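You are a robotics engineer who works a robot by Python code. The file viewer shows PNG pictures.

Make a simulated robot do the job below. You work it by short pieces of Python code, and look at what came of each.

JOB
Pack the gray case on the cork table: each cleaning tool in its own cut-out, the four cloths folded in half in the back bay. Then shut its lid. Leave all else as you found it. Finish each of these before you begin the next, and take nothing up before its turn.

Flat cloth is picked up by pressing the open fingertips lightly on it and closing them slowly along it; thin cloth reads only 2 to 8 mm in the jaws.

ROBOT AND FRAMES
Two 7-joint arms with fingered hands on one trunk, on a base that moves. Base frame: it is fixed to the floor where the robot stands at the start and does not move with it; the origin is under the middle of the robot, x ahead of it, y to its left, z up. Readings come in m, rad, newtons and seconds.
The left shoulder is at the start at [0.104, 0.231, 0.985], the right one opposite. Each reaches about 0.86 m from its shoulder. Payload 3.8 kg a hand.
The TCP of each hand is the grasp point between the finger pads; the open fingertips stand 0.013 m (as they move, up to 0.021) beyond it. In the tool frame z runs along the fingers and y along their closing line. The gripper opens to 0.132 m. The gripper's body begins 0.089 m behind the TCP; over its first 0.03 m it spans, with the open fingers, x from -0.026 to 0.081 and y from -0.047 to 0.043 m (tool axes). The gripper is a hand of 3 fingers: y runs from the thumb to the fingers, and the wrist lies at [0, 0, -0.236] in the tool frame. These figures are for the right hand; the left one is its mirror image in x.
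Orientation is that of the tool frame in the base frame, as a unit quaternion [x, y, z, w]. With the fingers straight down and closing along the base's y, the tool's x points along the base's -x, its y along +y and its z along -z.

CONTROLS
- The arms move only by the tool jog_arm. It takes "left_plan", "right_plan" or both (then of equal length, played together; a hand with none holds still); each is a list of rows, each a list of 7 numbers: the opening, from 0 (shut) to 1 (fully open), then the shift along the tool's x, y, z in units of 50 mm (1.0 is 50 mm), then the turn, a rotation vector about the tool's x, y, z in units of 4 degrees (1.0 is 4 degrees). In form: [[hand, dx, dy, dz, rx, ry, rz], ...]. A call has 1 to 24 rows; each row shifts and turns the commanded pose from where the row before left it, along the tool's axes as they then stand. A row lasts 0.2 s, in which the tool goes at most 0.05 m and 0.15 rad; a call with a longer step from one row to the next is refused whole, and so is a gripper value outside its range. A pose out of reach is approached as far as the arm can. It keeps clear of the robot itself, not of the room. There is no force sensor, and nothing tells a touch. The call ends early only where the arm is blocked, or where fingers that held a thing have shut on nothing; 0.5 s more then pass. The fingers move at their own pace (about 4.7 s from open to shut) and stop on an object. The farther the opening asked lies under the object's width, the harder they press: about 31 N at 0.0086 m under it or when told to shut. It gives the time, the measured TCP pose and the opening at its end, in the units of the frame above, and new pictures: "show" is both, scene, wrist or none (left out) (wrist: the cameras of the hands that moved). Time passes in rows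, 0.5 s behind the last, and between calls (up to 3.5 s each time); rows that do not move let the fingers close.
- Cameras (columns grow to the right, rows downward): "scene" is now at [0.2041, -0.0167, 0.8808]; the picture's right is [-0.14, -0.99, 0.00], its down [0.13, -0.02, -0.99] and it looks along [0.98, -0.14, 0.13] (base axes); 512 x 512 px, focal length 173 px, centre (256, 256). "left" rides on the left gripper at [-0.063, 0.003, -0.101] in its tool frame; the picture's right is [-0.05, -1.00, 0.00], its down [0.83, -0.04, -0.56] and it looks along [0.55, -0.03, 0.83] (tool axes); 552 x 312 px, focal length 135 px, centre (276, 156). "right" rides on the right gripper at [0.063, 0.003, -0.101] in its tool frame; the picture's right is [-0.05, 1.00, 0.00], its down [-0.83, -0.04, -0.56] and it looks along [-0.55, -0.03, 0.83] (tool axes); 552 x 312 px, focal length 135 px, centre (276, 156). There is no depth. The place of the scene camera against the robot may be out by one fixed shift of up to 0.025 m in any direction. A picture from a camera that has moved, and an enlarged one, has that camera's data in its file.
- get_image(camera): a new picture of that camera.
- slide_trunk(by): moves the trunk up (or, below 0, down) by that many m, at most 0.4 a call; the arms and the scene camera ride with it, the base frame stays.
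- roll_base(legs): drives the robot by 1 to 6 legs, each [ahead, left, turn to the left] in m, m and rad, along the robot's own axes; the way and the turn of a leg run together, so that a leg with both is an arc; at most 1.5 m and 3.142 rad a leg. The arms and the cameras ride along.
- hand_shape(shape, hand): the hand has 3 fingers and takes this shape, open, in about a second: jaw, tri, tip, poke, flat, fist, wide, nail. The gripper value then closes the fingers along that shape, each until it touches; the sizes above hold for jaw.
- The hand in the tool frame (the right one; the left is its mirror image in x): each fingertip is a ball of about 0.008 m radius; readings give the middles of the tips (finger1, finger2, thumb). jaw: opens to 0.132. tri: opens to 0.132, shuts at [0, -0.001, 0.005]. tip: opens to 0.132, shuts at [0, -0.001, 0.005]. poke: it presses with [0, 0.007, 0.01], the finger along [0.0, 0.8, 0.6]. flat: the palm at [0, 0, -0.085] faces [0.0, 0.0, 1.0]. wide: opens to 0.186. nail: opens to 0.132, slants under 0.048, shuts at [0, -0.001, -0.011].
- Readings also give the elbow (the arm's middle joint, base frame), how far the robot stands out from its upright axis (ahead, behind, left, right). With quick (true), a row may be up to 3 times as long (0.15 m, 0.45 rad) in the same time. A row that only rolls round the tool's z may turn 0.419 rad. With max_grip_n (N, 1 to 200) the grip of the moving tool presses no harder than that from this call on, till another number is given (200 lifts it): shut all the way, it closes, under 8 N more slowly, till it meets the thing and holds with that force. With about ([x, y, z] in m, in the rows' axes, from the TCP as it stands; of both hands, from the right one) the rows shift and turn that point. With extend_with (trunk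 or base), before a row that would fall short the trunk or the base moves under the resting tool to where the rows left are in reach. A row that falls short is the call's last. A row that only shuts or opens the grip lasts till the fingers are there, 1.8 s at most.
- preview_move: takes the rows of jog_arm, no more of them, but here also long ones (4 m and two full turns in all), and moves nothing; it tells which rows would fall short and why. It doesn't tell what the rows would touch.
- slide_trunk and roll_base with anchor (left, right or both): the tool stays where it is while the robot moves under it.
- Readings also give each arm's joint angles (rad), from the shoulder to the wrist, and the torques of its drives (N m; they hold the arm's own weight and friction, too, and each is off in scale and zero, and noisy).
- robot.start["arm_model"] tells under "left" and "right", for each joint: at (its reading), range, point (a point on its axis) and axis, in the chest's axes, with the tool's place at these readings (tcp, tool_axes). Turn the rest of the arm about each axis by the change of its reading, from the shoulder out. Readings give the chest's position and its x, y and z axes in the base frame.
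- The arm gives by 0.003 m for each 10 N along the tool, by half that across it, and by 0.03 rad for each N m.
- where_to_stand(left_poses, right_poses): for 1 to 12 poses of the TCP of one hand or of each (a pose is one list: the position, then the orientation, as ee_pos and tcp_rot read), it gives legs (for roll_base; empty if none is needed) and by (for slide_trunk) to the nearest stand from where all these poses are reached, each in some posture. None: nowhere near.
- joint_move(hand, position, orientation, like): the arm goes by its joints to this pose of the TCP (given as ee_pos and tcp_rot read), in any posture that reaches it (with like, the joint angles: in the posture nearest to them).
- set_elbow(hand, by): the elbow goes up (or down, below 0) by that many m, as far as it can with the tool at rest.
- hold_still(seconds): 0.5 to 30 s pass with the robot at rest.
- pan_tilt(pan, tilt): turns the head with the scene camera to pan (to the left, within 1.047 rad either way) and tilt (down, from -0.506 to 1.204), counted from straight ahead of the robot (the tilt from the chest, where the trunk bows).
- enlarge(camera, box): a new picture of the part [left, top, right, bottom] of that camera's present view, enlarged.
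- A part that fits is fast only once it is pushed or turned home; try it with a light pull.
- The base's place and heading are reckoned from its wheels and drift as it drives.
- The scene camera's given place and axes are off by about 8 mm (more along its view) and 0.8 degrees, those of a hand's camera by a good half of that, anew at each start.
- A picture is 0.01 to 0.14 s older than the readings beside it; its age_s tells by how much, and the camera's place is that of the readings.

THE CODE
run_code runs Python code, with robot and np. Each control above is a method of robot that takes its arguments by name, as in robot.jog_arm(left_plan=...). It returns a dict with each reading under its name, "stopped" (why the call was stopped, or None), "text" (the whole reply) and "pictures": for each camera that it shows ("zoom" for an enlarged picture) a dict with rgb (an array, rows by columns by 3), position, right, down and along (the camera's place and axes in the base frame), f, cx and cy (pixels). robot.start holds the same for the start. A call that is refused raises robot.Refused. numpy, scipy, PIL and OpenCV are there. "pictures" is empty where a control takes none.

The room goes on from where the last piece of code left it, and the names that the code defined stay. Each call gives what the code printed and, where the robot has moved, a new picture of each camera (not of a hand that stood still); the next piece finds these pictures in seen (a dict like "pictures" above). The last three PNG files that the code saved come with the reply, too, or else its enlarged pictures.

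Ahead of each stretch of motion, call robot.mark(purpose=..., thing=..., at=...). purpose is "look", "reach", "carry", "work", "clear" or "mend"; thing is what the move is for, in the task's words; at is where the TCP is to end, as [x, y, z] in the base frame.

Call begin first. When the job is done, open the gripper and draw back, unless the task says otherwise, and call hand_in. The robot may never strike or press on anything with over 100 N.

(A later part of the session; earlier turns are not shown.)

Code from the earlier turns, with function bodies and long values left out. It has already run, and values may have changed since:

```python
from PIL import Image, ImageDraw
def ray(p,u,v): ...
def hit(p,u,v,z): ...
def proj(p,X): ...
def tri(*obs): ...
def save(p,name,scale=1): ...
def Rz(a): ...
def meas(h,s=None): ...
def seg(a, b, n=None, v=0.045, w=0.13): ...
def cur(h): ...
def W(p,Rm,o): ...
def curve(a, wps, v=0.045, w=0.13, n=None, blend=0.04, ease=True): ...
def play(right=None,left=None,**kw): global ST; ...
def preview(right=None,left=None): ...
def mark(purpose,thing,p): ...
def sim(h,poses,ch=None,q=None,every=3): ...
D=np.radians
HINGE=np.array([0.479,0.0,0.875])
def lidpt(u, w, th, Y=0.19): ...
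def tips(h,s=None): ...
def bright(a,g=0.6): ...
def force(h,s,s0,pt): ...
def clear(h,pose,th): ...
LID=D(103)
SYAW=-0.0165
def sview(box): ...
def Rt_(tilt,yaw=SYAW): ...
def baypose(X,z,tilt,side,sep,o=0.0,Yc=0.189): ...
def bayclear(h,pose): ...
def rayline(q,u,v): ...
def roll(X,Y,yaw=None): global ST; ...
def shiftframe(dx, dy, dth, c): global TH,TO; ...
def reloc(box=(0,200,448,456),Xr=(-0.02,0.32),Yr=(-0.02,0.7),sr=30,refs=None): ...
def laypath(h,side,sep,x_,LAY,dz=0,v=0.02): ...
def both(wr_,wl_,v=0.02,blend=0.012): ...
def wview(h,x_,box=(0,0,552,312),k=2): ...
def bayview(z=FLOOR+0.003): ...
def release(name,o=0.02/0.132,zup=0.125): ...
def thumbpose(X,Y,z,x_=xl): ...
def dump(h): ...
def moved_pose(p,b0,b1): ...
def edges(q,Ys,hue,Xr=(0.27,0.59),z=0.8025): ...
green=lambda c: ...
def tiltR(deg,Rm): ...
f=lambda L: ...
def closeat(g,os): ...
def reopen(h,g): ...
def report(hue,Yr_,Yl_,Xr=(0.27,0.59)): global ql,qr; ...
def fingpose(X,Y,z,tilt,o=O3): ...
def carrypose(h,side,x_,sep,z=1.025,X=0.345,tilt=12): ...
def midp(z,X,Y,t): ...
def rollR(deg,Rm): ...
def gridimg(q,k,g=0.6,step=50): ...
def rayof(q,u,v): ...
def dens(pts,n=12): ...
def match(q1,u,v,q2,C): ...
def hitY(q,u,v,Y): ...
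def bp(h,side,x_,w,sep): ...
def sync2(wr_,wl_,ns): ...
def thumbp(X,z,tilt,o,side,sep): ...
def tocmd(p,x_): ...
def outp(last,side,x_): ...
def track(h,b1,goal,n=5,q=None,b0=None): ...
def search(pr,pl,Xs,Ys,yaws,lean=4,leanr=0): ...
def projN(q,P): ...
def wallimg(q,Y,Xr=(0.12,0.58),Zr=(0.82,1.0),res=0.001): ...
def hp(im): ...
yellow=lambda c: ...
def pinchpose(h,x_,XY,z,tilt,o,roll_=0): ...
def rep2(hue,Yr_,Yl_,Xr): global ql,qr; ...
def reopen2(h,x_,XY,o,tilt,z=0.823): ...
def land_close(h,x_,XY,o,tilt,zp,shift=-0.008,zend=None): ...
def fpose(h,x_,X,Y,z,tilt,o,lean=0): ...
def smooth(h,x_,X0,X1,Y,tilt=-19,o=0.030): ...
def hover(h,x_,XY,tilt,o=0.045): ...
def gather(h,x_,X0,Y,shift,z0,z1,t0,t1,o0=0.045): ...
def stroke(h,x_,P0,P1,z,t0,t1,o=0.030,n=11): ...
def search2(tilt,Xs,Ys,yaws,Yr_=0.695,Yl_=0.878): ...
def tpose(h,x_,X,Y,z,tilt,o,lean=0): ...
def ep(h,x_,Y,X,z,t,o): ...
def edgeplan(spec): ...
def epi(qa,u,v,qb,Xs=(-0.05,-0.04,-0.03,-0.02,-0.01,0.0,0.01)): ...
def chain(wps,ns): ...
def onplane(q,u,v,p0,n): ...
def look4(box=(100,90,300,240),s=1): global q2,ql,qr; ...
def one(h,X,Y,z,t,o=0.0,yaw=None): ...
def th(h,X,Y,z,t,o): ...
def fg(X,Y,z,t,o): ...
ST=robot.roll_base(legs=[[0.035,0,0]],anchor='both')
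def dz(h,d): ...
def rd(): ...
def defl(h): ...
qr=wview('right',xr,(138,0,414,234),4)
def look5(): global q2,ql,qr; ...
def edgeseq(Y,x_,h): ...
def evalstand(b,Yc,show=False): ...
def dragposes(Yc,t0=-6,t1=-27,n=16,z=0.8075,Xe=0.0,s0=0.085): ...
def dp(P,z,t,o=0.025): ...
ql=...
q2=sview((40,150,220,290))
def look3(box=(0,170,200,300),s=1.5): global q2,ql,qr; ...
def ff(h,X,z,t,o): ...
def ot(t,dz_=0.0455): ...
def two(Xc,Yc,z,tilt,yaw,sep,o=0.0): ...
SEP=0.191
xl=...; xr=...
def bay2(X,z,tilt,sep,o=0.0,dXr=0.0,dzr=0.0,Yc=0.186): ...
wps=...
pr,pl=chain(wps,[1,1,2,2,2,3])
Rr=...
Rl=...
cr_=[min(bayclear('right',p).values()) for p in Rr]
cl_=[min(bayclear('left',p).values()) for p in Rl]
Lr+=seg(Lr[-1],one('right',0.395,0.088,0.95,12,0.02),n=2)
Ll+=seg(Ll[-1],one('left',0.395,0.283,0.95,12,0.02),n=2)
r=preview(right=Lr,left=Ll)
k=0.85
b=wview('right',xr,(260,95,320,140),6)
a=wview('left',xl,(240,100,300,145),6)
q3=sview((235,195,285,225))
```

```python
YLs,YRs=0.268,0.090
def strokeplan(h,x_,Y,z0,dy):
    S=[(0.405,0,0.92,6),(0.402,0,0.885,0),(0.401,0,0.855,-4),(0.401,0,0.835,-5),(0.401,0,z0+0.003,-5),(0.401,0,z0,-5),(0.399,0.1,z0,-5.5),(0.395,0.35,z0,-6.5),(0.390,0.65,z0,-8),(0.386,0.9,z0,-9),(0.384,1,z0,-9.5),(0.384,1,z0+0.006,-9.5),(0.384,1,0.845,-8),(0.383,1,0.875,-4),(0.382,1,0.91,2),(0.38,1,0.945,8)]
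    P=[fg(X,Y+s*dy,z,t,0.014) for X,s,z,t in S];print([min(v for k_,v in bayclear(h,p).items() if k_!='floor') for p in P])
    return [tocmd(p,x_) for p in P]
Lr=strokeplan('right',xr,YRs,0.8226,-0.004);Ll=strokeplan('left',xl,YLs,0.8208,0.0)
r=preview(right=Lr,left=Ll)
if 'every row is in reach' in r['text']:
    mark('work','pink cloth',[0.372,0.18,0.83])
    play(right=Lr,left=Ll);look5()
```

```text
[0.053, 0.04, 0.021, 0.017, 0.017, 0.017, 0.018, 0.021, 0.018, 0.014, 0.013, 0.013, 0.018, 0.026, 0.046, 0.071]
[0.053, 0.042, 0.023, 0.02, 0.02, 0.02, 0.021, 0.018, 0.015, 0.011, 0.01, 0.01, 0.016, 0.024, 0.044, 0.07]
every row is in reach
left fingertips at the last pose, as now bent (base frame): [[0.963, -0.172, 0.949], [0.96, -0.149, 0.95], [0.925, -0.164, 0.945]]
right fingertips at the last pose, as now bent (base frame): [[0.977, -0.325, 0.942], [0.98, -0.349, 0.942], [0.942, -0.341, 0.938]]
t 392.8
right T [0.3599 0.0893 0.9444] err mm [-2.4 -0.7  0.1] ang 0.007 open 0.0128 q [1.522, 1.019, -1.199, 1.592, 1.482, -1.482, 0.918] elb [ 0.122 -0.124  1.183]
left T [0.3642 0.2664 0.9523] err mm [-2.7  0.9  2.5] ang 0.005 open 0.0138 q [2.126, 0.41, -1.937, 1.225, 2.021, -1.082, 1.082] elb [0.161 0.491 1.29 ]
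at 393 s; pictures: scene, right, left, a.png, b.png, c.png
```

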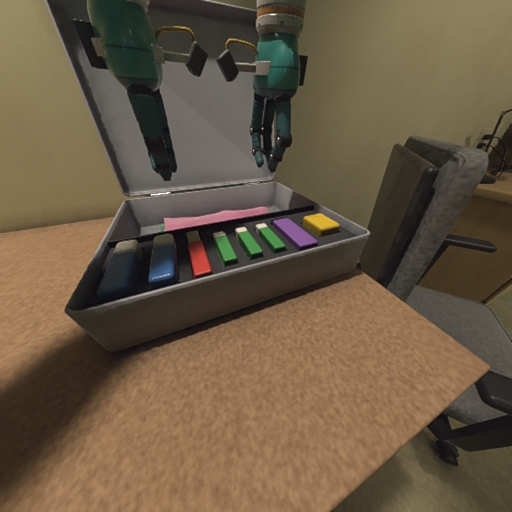

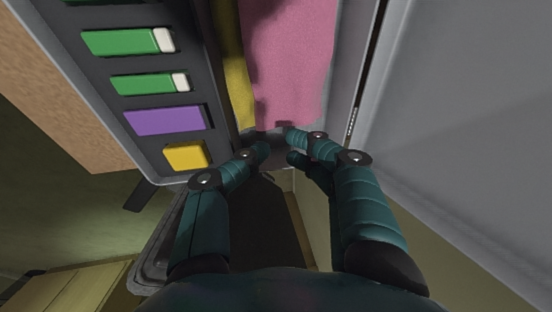

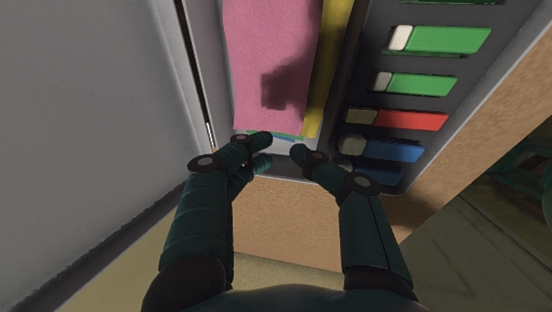

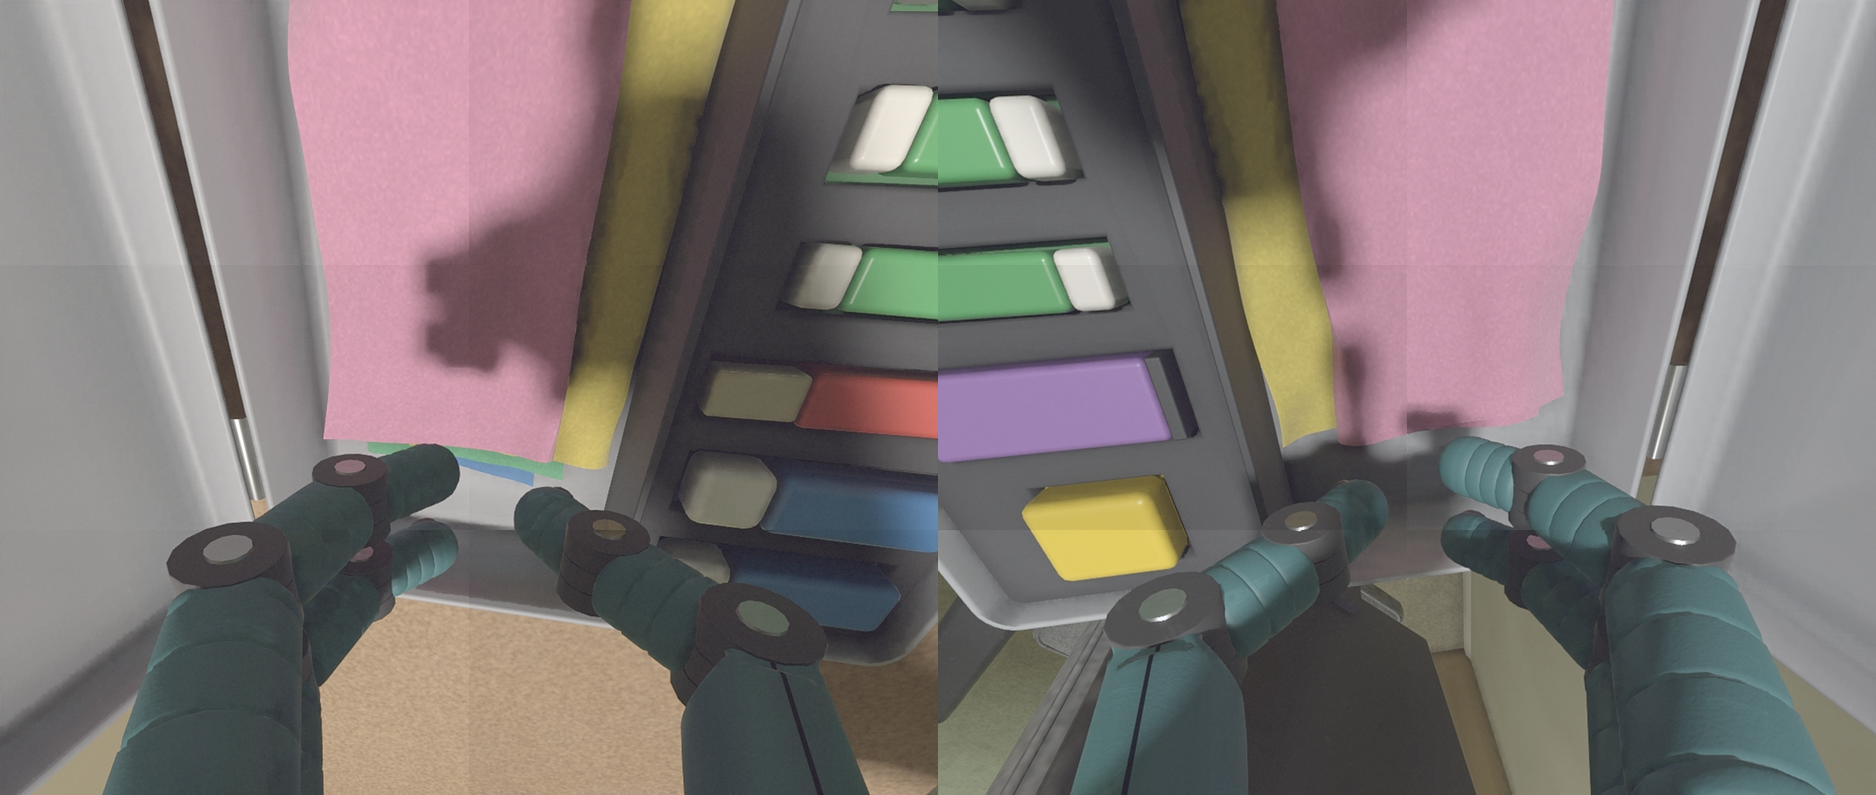

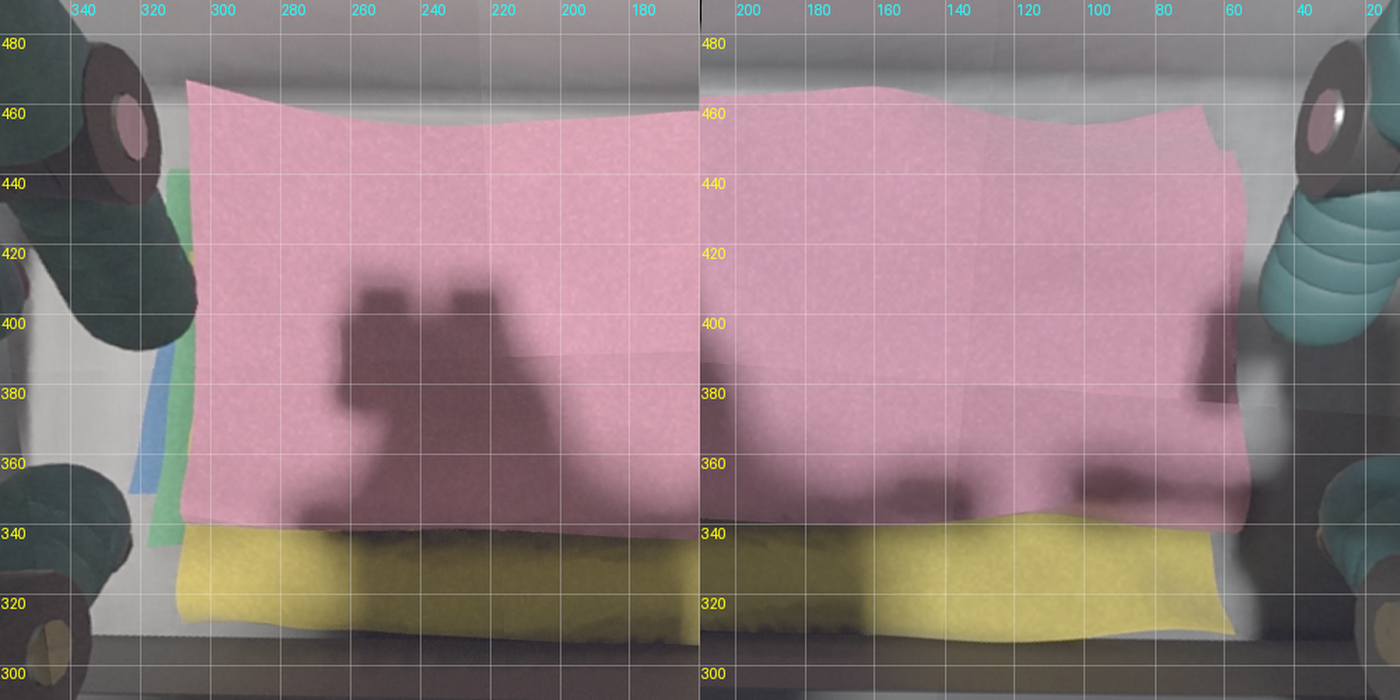

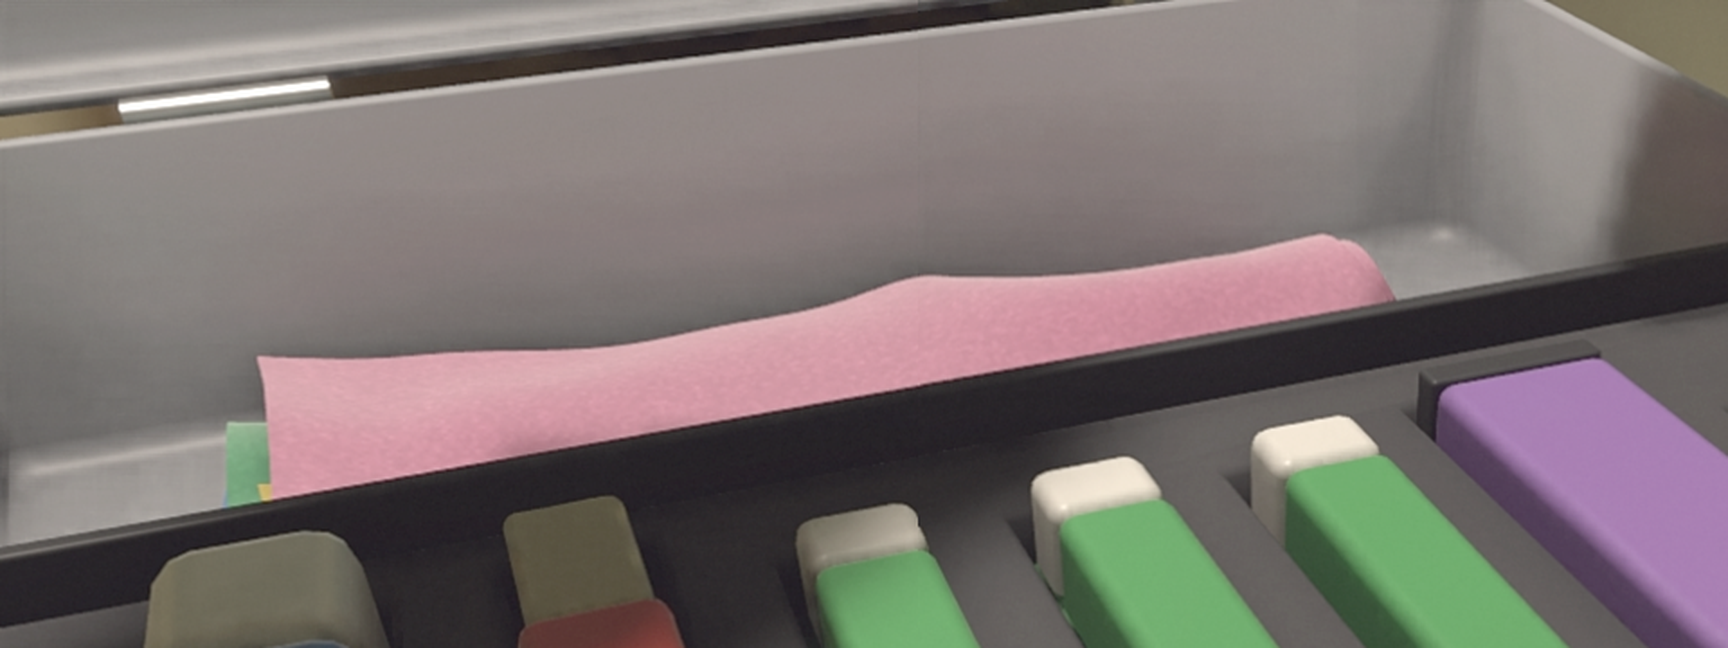

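```python
print(HINGE,np.degrees(LID),SYAW)
q=sview((50,160,390,360));save(bright(q['rgb'],0.8),'c.png',0.9)
s=robot.get_image(camera='scene')['pictures']['scene']
```

```text
[0.48  0.    0.875] 103.0 -0.0165
at 393 s; pictures: c.png
```

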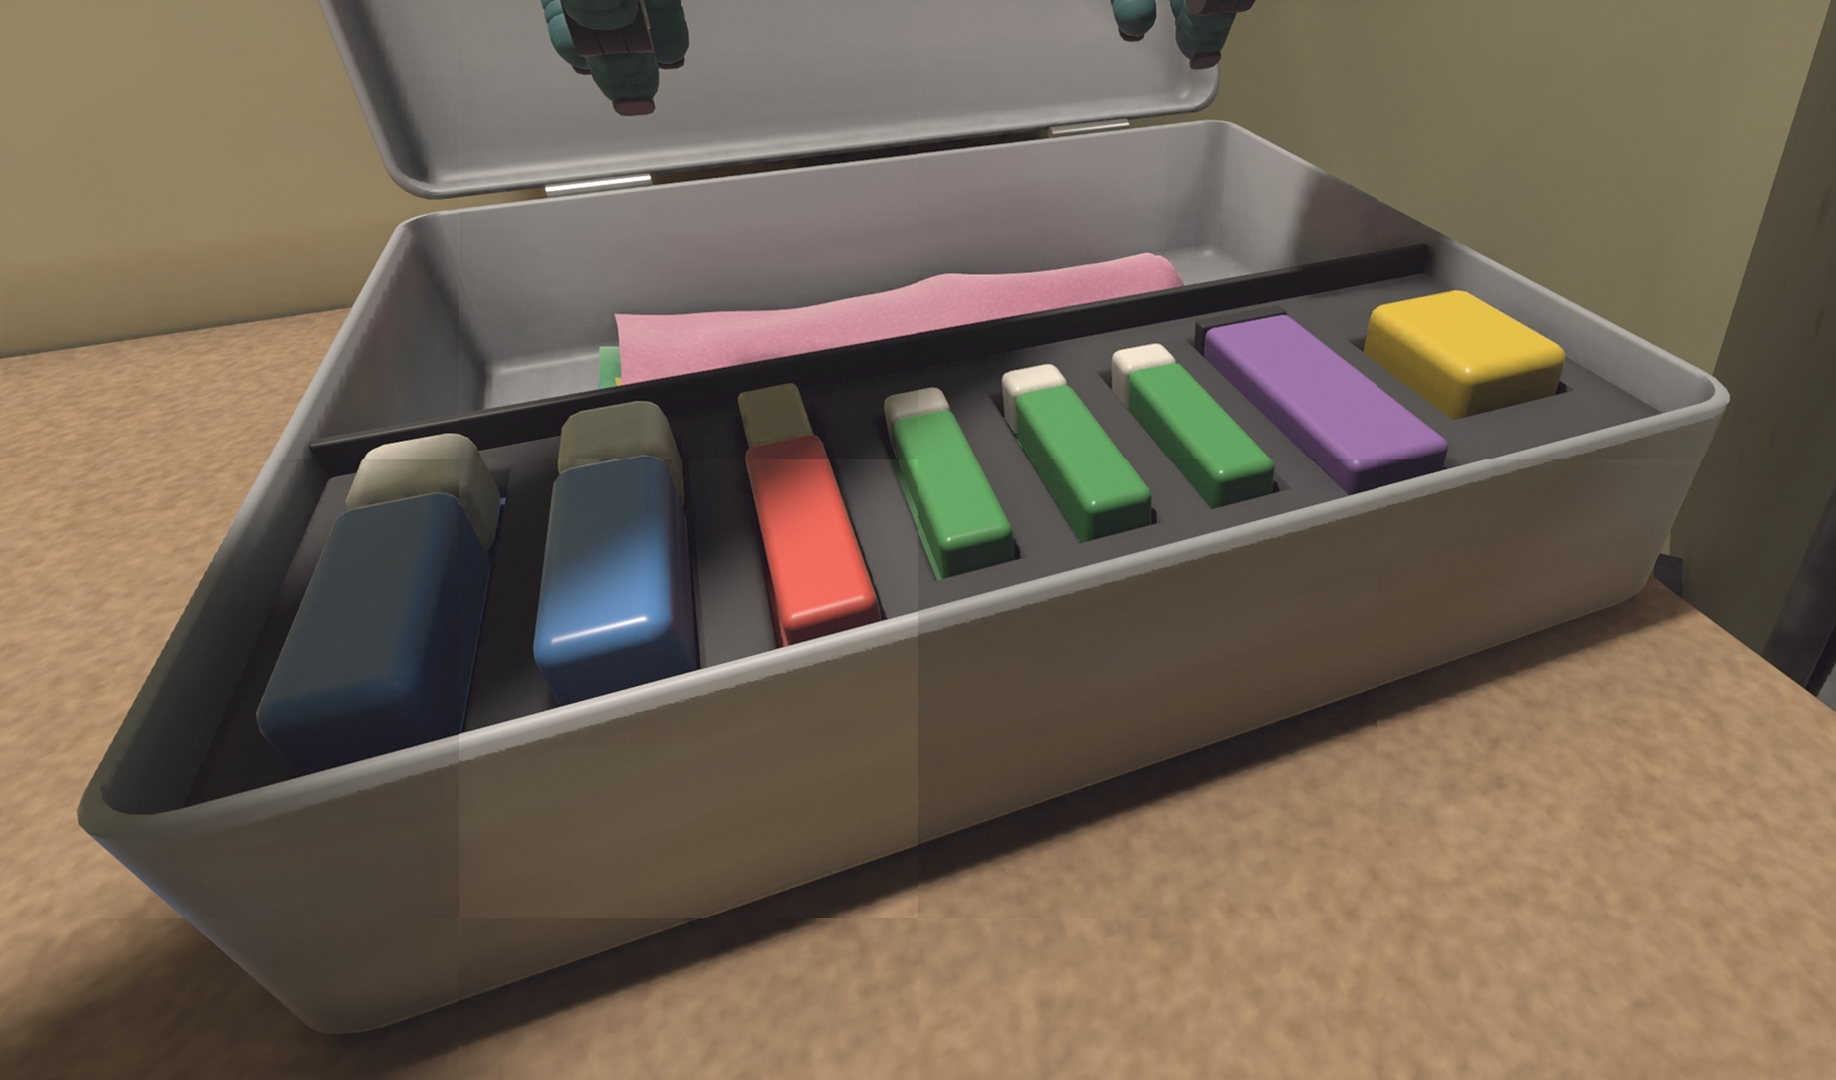

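```python
YT=0.1875
def lp(thd,u,w,t,o,Y=None):
    Rm=Rt_(t);c=Rm@np.array([0,-0.009-o/2,0.004])
    return W(lidpt(u,w,D(thd),YT if Y is None else Y)-c,Rm,o/0.132)
pre1=lp(103,0.315,-0.095,31,0.014,0.17);pre2=lp(103,0.331,-0.032,40,0.014)
A=curve(cur('right'),[tocmd(W([0.40,0.13,1.10],Rt_(19),0.014/0.132),xr),tocmd(pre1,xr)],v=0.045,blend=0.06)
B=curve(cur('left'),[W([0.30,0.40,0.965],Rt_(10),0.2),W([0.20,0.54,0.97],Rz(0.2)@Rt_(10),0.2)],n=len(A),blend=0.06)
print(len(A),[clear('right',p,LID) for p in A],pre1[0],pre2[0])
q_=sim('right',A);sim('left',B)
arc=[lp(103,0.3205,0.010,40,0.013)]+[lp(a,0.3205,0.010,min(143-a,58),0.013) for a in np.arange(99,66,-4)]
sim('right',[tocmd(p,xr) for p in [pre2]+arc],q=q_,every=1)
r=preview(right=A+[tocmd(p,xr) for p in [pre2]+arc],left=B)
```

```text
8 [(0.074, 0.087), (0.114, 0.09), (0.154, 0.092), (0.193, 0.094), (0.229, 0.088), (0.264, 0.077), (0.299, 0.07), (0.316, 0.067)] [0.4699 0.1698 1.215 ] [0.533  0.1873 1.2181]
0 [0.367 0.096 0.965] e 0.0000 [ 1.56  1.02 -1.2   1.59  1.49 -1.49  0.93] elb [ 0.12 -0.12  1.19] wr [0.33 0.1  1.2 ]
3 [0.396 0.131 1.086] e 0.0000 [ 1.81  0.99 -1.2   1.52  1.52 -1.56  0.96] elb [ 0.13 -0.09  1.26] wr [0.32 0.13 1.31]
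6 [0.457 0.167 1.194] e 0.0000 [ 2.03  0.84 -1.24  1.22  1.47 -1.54  0.85] elb [ 0.14 -0.03  1.31] wr [0.34 0.17 1.4 ]
7 [0.468 0.174 1.211] e 0.0000 [ 2.06  0.8  -1.26  1.15  1.47 -1.52  0.82] elb [ 0.14 -0.02  1.32] wr [0.35 0.18 1.42]
0 [0.357 0.286 0.952] e 0.0000 [ 2.12  0.49 -1.91  1.33  1.97 -1.08  1.12] elb [0.16 0.51 1.29] wr [0.32 0.29 1.19]
3 [0.293 0.408 0.965] e 0.0000 [ 2.14  0.92 -1.92  1.87  1.75 -1.03  1.28] elb [0.13 0.65 1.33] wr [0.25 0.41 1.2 ]
6 [0.213 0.521 0.969] e 0.0000 [ 2.12  1.35 -1.93  2.26  1.59 -1.12  1.44] elb [0.05 0.76 1.32] wr [0.17 0.51 1.2 ]
7 [0.2  0.54 0.97] e 0.0000 [ 2.09  1.43 -1.91  2.31  1.57 -1.15  1.44] elb [0.03 0.78 1.31] wr [0.16 0.53 1.2 ]
0 [0.531 0.191 1.214] e 0.0000 [ 2.06  0.68 -1.29  0.94  1.35 -1.35  0.76] elb [0.15 0.02 1.31] wr [0.38 0.19 1.4 ]
1 [0.569 0.191 1.194] e 0.0000 [ 2.04  0.53 -1.29  0.63  1.35 -1.27  0.59] elb [0.16 0.06 1.29] wr [0.42 0.19 1.38]
2 [0.546 0.191 1.2  ] e 0.0000 [ 2.02  0.69 -1.31  0.99  1.28 -1.26  0.81] elb [0.16 0.01 1.3 ] wr [0.38 0.19 1.37]
3 [0.523 0.191 1.204] e 0.0000 [ 2.02  0.79 -1.33  1.24  1.21 -1.25  0.98] elb [ 0.15 -0.02  1.3 ] wr [0.35 0.19 1.36]
4 [0.5   0.191 1.206] e 0.0000 [ 2.02  0.87 -1.35  1.44  1.13 -1.26  1.12] elb [ 0.14 -0.04  1.3 ] wr [0.32 0.19 1.35]
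5 [0.476 0.191 1.207] e 0.0000 [ 2.01  0.94 -1.36  1.62  1.04 -1.28  1.25] elb [ 0.13 -0.06  1.31] wr [0.28 0.19 1.34]
6 [0.454 0.191 1.206] e 0.0000 [ 2.02  0.98 -1.36  1.75  0.99 -1.31  1.34] elb [ 0.12 -0.07  1.31] wr [0.25 0.19 1.33]
7 [0.431 0.191 1.203] e 0.0000 [ 2.02  1.01 -1.36  1.84  0.99 -1.35  1.4 ] elb [ 0.12 -0.08  1.31] wr [0.23 0.19 1.33]
8 [0.409 0.191 1.199] e 0.0000 [ 2.03  1.04 -1.36  1.93  0.99 -1.39  1.45] elb [ 0.11 -0.09  1.31] wr [0.21 0.19 1.33]
9 [0.388 0.191 1.193] e 0.0000 [ 2.03  1.06 -1.36  2.02  0.99 -1.42  1.51] elb [ 0.11 -0.09  1.32] wr [0.19 0.19 1.32]
10 [0.367 0.191 1.186] e 0.0000 [ 2.04  1.08 -1.36  2.1   0.99 -1.45  1.57] elb [ 0.11 -0.1   1.32] wr [0.17 0.19 1.31]
every row is in reach
left fingertips at the last pose, as now bent (base frame): [[0.763, 0.084, 0.969], [0.756, 0.106, 0.97], [0.73, 0.086, 0.966]]
right fingertips at the last pose, as now bent (base frame): [[0.965, -0.224, 1.195], [0.967, -0.248, 1.195], [0.948, -0.237, 1.17]]
at 393 s; pictures: scene
```

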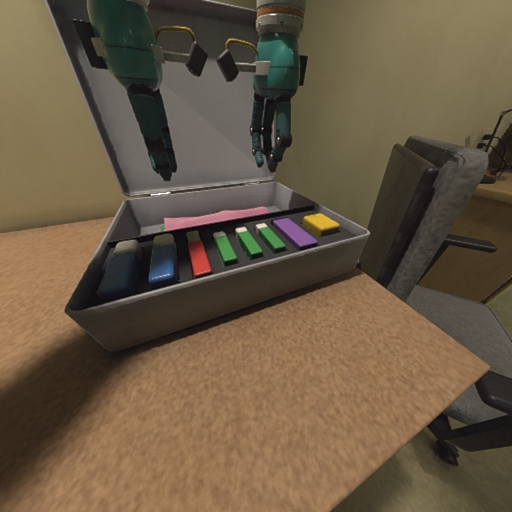

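```python
B=curve(cur('left'),[W([0.315,0.40,0.965],Rt_(10),0.2),W([0.245,0.52,0.97],Rz(0.1)@Rt_(10),0.2)],n=len(A),blend=0.06)
mark('reach','lid',lp(103,0.3205,0.010,40,0.013)[0])
play(right=A,left=B)
def overlay(q,th,scale=1,name='a.png',g=0.7):
    im=Image.fromarray(bright(q['rgb'],g).astype(np.uint8)).resize((int(q['rgb'].shape[1]*scale),int(q['rgb'].shape[0]*scale)));d=ImageDraw.Draw(im)
    def P(u,w,Y): p=lidpt(u,w,th,Y);p[0]+=(Y-0.19)*0.0165;return tuple(proj(q,p)*scale)
    for w in (0.02,0.03): d.line([P(0.311,w,0.148),P(0.336,w,0.148),P(0.336,w,0.227),P(0.311,w,0.227)],fill=(255,0,0),width=1)
    for w in (0,0.03): d.line([P(0.311,w,0.05),P(0.311,w,0.3)],fill=(0,255,0),width=1)
    im.save(name)
v1=wview('right',xr,(184,60,368,240),6);overlay(v1,LID,1.0);save(bright(v1['rgb'],0.7),'b.png')
```

```text
t 395.6
right T [0.4666 0.173  1.2113] err mm [-1.2 -0.6 -0.1] ang 0.007 open 0.0128 q [2.004, 0.78, -1.127, 1.143, 1.375, -1.597, 0.813] elb [ 0.149 -0.016  1.301]
left T [0.243  0.5207 0.9723] err mm [-2.   0.7  2.3] ang 0.006 open 0.0256 q [2.306, 1.258, -2.178, 2.152, 1.691, -0.958, 1.269] elb [0.053 0.732 1.352]
at 396 s; pictures: scene, right, left, a.png, b.png
```

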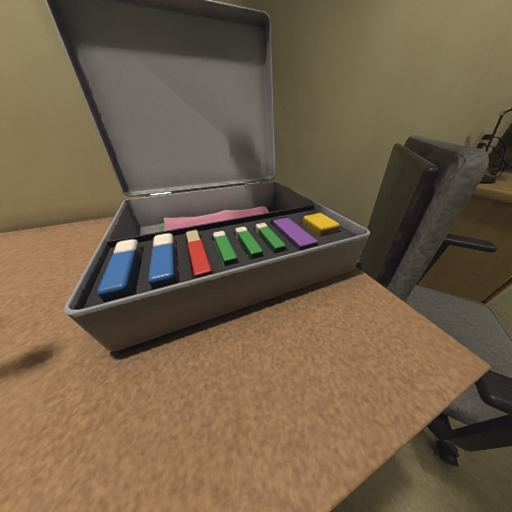

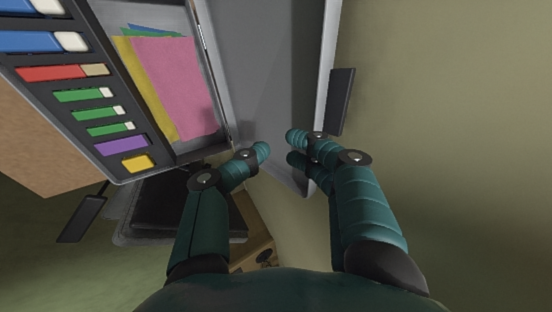

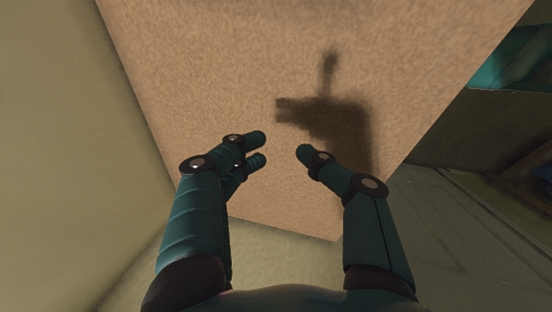

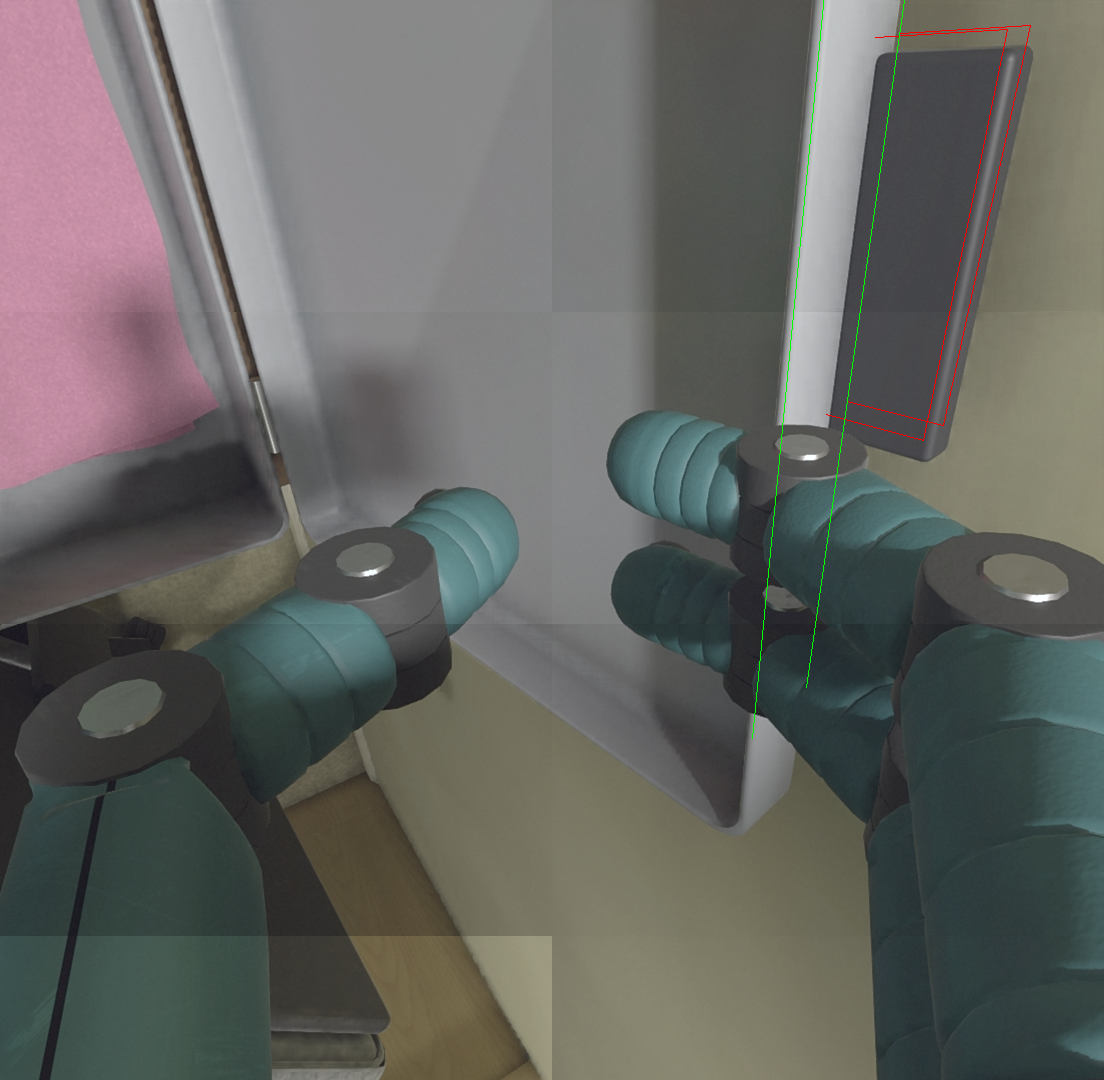

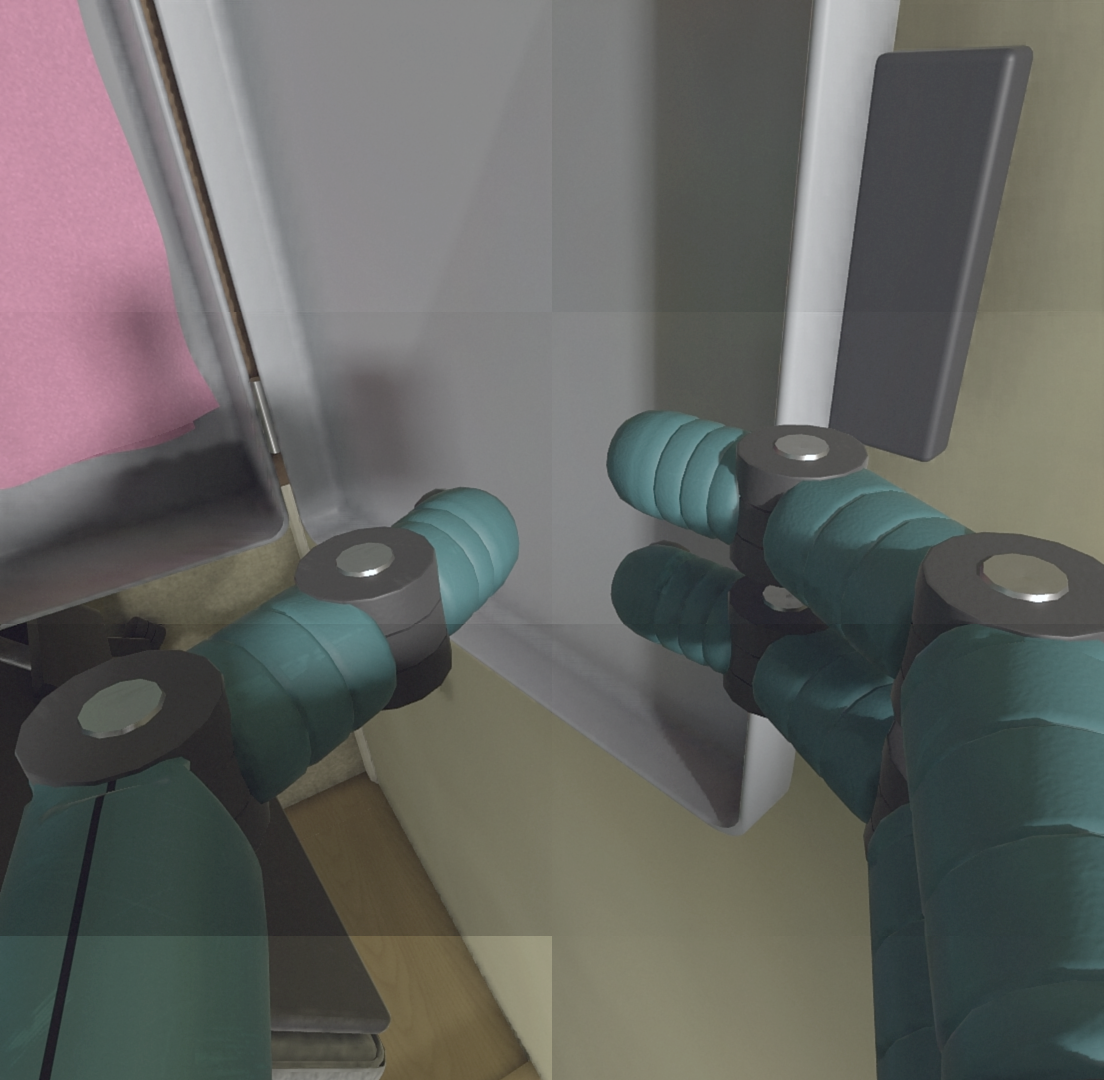

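```python
YT=0.183
pre2=lp(103,0.331,-0.030,40,0.014)
play(right=curve(cur('right'),[tocmd(pre2,xr)],v=0.025))
v2=wview('right',xr,(200,20,384,200),6);overlay(v2,LID,1.0);save(bright(v2['rgb'],0.7),'b.png')
```

```text
t 397.5
right T [0.5322 0.1865 1.2128] err mm [-0.5 -0.1 -1.2] ang 0.006 open 0.0128 q [2.0, 0.66, -1.148, 0.932, 1.234, -1.412, 0.73] elb [0.161 0.02  1.292]
at 398 s; pictures: scene, right, a.png, b.png
```

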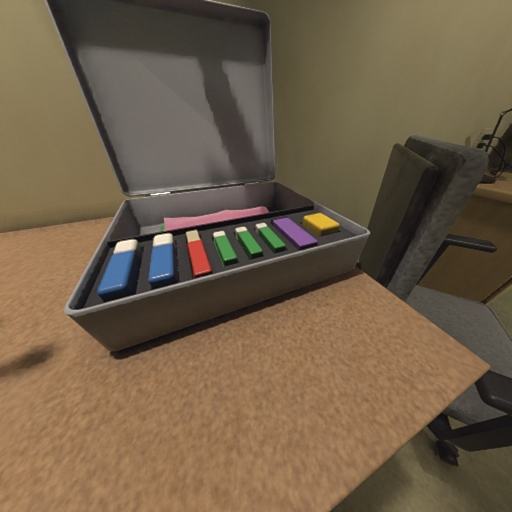

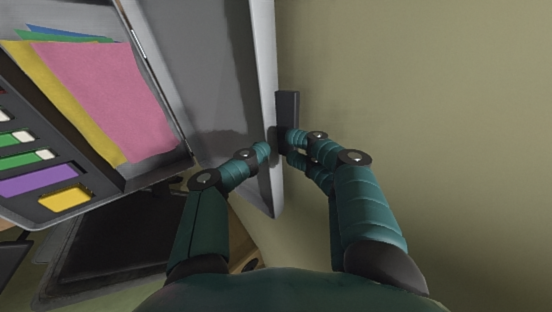

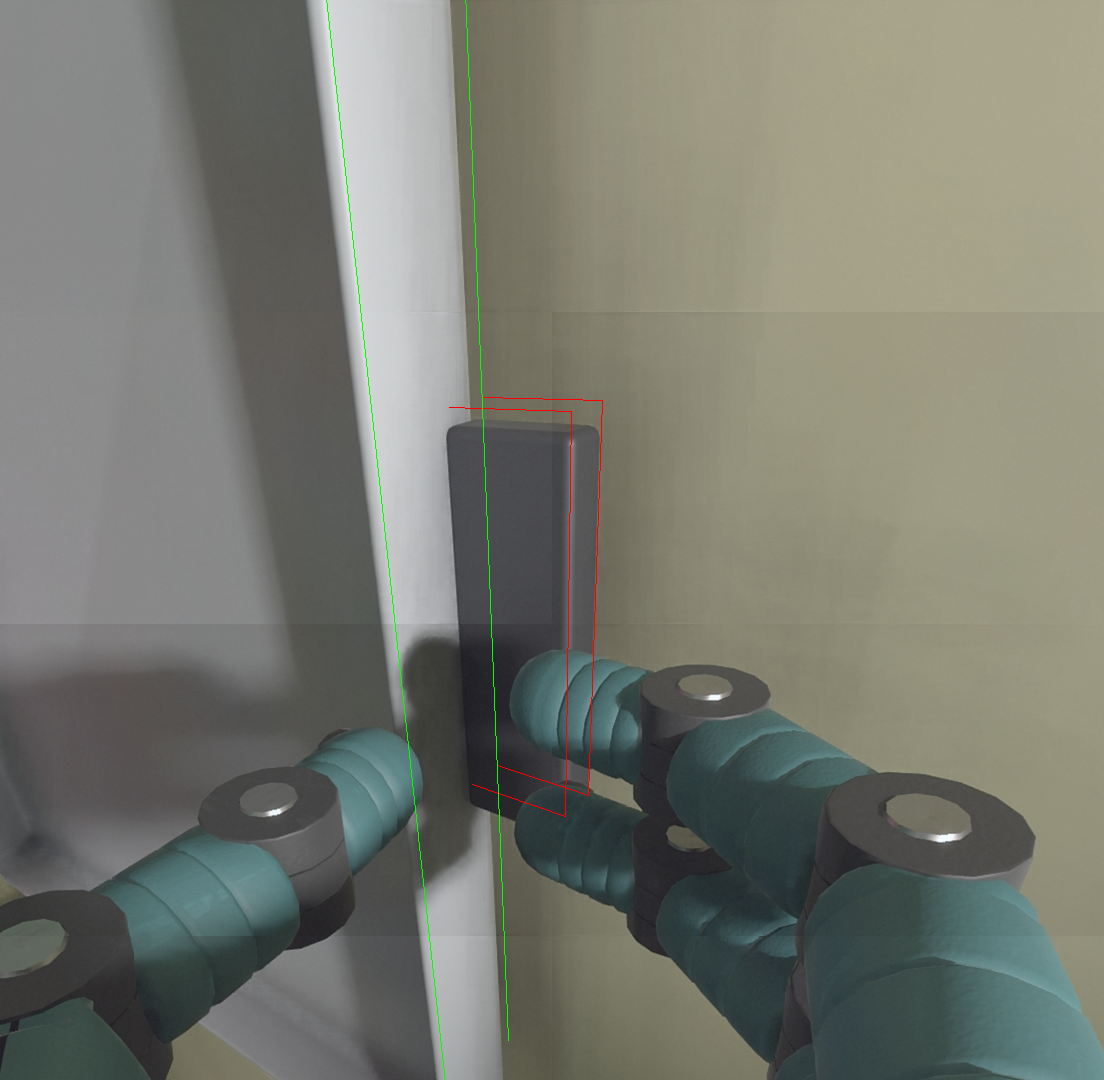

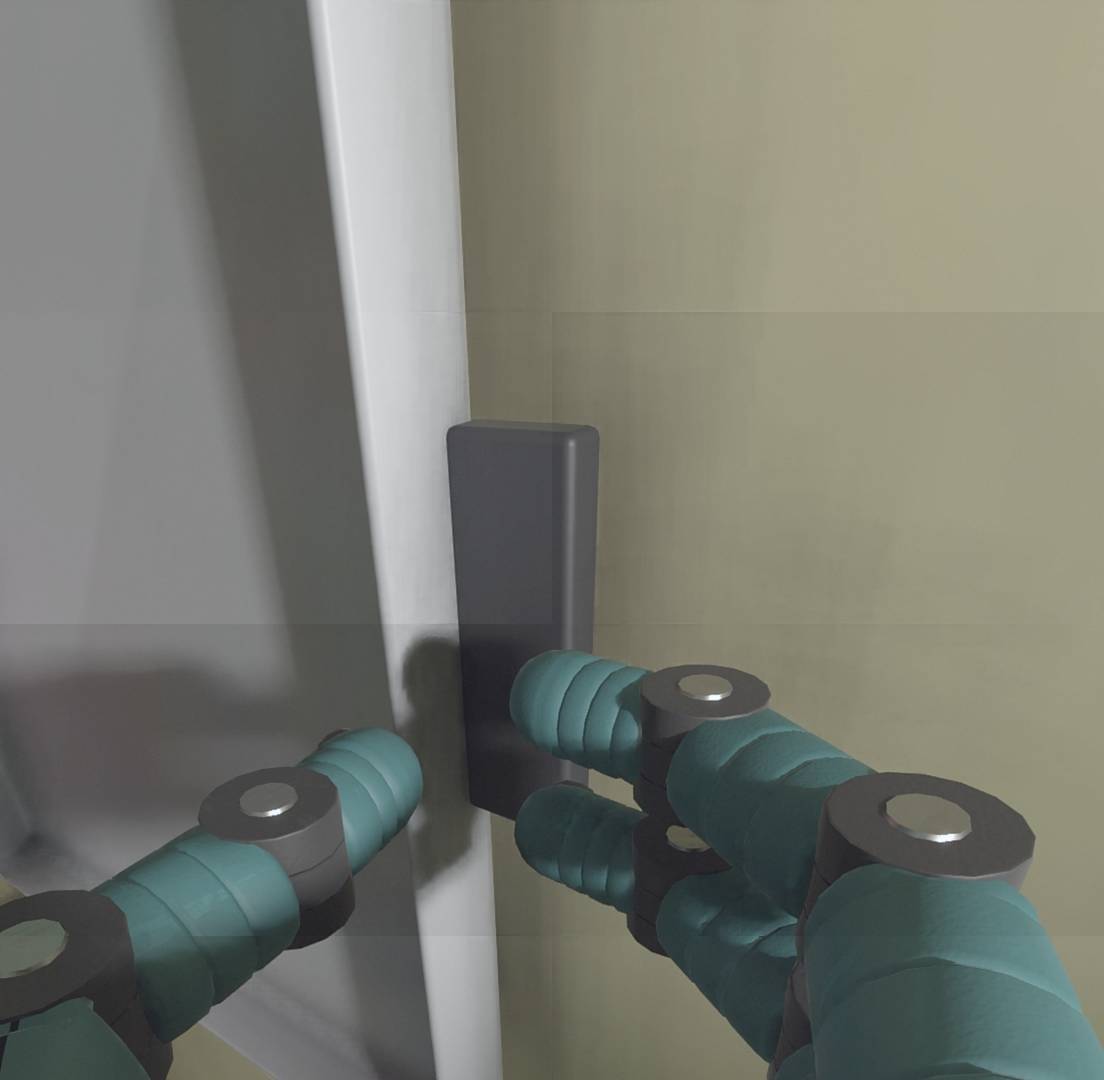

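```python
def uw(P,th=LID):
    dx,dz=P[0]-(P[1]-0.19)*0.0165-HINGE[0],P[2]-HINGE[2];return np.round([-dx*np.cos(th)+dz*np.sin(th),dx*np.sin(th)+dz*np.cos(th),P[1]],4)
for nm,a,b in (('tip inner L',(1013,50),(571,432)),('tip outer L',(1033,46),(600,426)),('root inner L',(877,55),(447,426)),('root inner R',(828,434),(470,803))):
    P,e=tri((v1,*a),(v2,*b));print(nm,P.round(4),uw(P),np.round(e,4))
def linefit(p1,p2):
    ns=[];
    for q_,(a,b) in ((v1,p1),(v2,p2)):
        o,d1=ray(q_,*a);_,d2=ray(q_,*b);n=np.cross(d1,d2);ns.append((n/np.linalg.norm(n),o))
    A_=np.array([[n[0],n[2]] for n,o in ns]);b_=np.array([n@o-n[1]*0.19 for n,o in ns]);x=np.linalg.solve(A_,b_);return np.array([x[0],0.19,x[1]])
for nm,p1,p2 in (('rim edge',((814,10),(778,415)),((310,10),(392,700))),('front wall outer edge',((899,5),(793,760)),((451,10),(498,950))),('tab tip outer',((1030,65),(948,445)),((599,440),(594,640))),('tab root',((876,70),(831,415)),((448,445),(469,795)))):
    P=linefit(p1,p2);print(nm,P.round(4),uw(P))
print([uw(p) for p in tips('right')+xr[:3]])
```

```text
tip inner L [0.5712 0.2246 1.2025] [0.3395 0.0146 0.2246] [0.0005 0.0005]
tip outer L [0.5794 0.2243 1.2009] [0.3397 0.023  0.2243] [0.0002 0.0002]
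root inner L [0.566  0.2246 1.1778] [0.3143 0.0151 0.2246] [0.0003 0.0003]
root inner R [0.5658 0.1453 1.1767] [0.3134 0.0164 0.1453] [0.0007 0.0007]
rim edge [0.5461 0.19   1.18  ] [ 0.312  -0.0042  0.19  ]
front wall outer edge [0.5736 0.19   1.1747] [0.3131 0.0237 0.19  ]
tab tip outer [0.5769 0.19   1.2027] [0.3411 0.0207 0.19  ]
tab root [0.5629 0.19   1.1806] [0.3164 0.012  0.19  ]
[array([ 0.3518, -0.0102,  0.1955]), array([ 0.3539, -0.0104,  0.1705]), array([ 0.3299, -0.0299,  0.1835])]
at 398 s; pictures: none, as the robot has not moved
```

```python
YT=0.185
P=[lp(103,u+0.001,w,t,0.0128) for u,w,t in ((0.331,-0.018,39.5),(0.330,-0.004,39),(0.329,0.004,38),(0.326,0.0065,38),(0.3225,0.0072,38),(0.321,0.0074,38))]
L=[tocmd(p,xr) for p in P];sim('right',L,every=5);r=preview(right=L)
if 'every row is in reach' in r['text']:
    sA=ST;mark('reach','lid',P[-1][0])
    play(right=L);print([uw(p) for p in tips('right')+xr[:3]],ST['right_fingertips'],force('right',ST,sA,meas('right')[0]).round(1))
    v3=wview('right',xr,(230,90,340,200),6);save(bright(v3['rgb'],0.7),'b.png',1.5)
```

```text
0 [0.544 0.189 1.212] e 0.0000 [ 2.01  0.61 -1.15  0.82  1.24 -1.39  0.67] elb [0.16 0.04 1.29] wr [0.4  0.19 1.4 ]
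5 [0.567 0.189 1.196] e 0.0000 [ 2.03  0.48 -1.16  0.54  1.27 -1.33  0.52] elb [0.16 0.08 1.29] wr [0.42 0.19 1.38]
every row is in reach
right fingertips at the last pose, as now bent (base frame): [[1.167, -0.202, 1.2], [1.169, -0.226, 1.2], [1.142, -0.217, 1.183]]
t 399.2
right T [0.5671 0.1877 1.1958] err mm [-0.  -0.9 -0.3] ang 0.007 open 0.0122 q [2.028, 0.476, -1.138, 0.529, 1.243, -1.337, 0.515] elb [0.165 0.079 1.286]
[array([0.3447, 0.028 , 0.1961]), array([0.3448, 0.0277, 0.1717]), array([0.3222, 0.0073, 0.1841])] [[0.0124, 0.0154, 0.0052], [-0.012, 0.0153, 0.005], [0.0, -0.0151, 0.0037]] [-0.8 -1.3 -2.3]
at 399 s; pictures: scene, right, b.png
```

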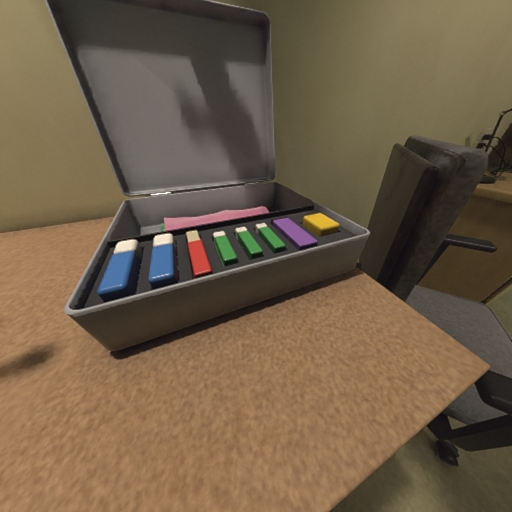

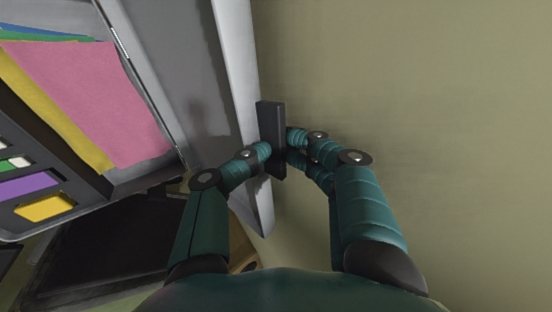

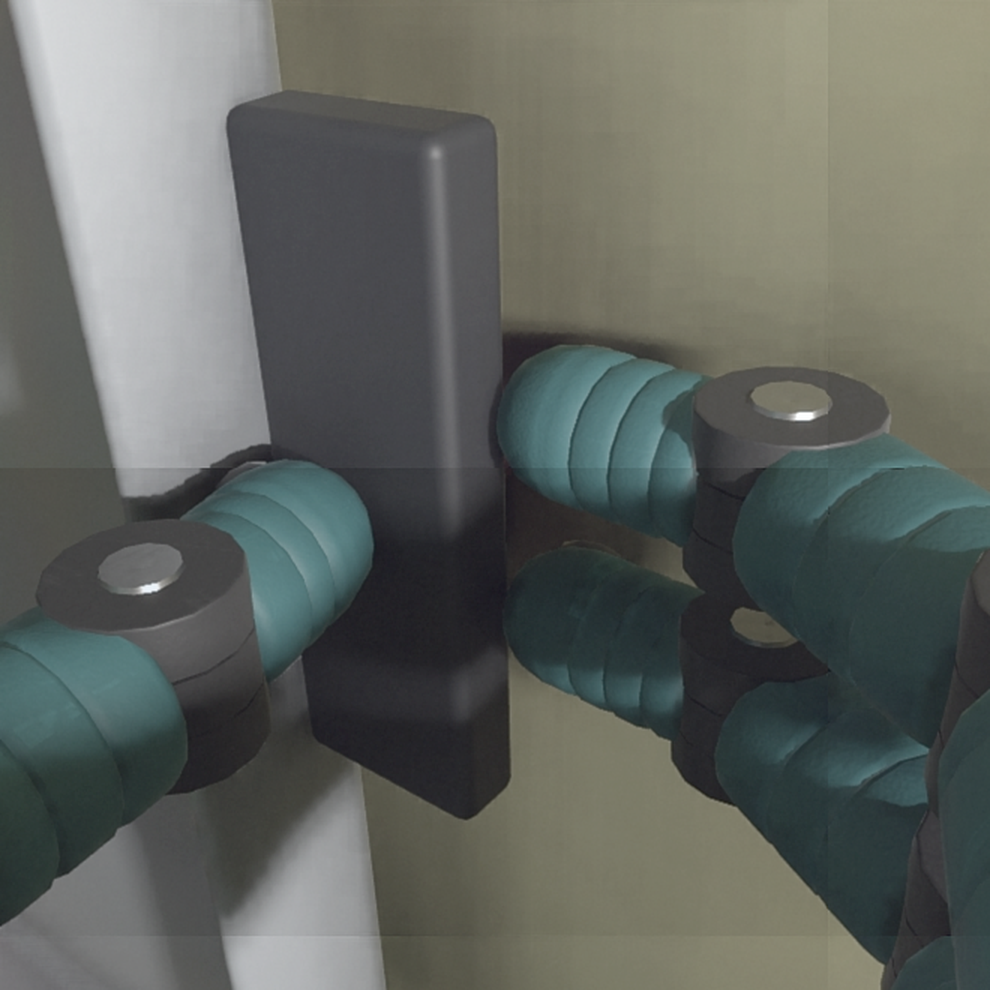

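```python
P=[lp(a,0.3212,0.0074,141-a,0.0128) for a in (102.3,100.8,98.8,96.6,94.5,93.0)]
mark('work','lid',P[-1][0])
play(right=[tocmd(p,xr) for p in P]);print([uw(p,D(93)) for p in tips('right')+xr[:3]],ST['right_fingertips'])
v3=wview('right',xr,(230,90,340,200),6);overlay(v3,D(92),1.5)
```

```text
t 400.9
right T [0.5082 0.1882 1.207 ] err mm [-1.1 -0.4  1.1] ang 0.006 open 0.0131 q [1.944, 0.806, -1.19, 1.318, 1.115, -1.354, 0.988] elb [ 0.151 -0.03   1.285]
[array([0.3453, 0.0268, 0.1965]), array([0.3453, 0.0264, 0.1722]), array([0.3215, 0.0049, 0.1844])] [[0.0124, 0.0154, 0.0052], [-0.012, 0.0153, 0.005], [-0.0003, -0.0168, 0.0035]]
at 401 s; pictures: scene, right, a.png
```

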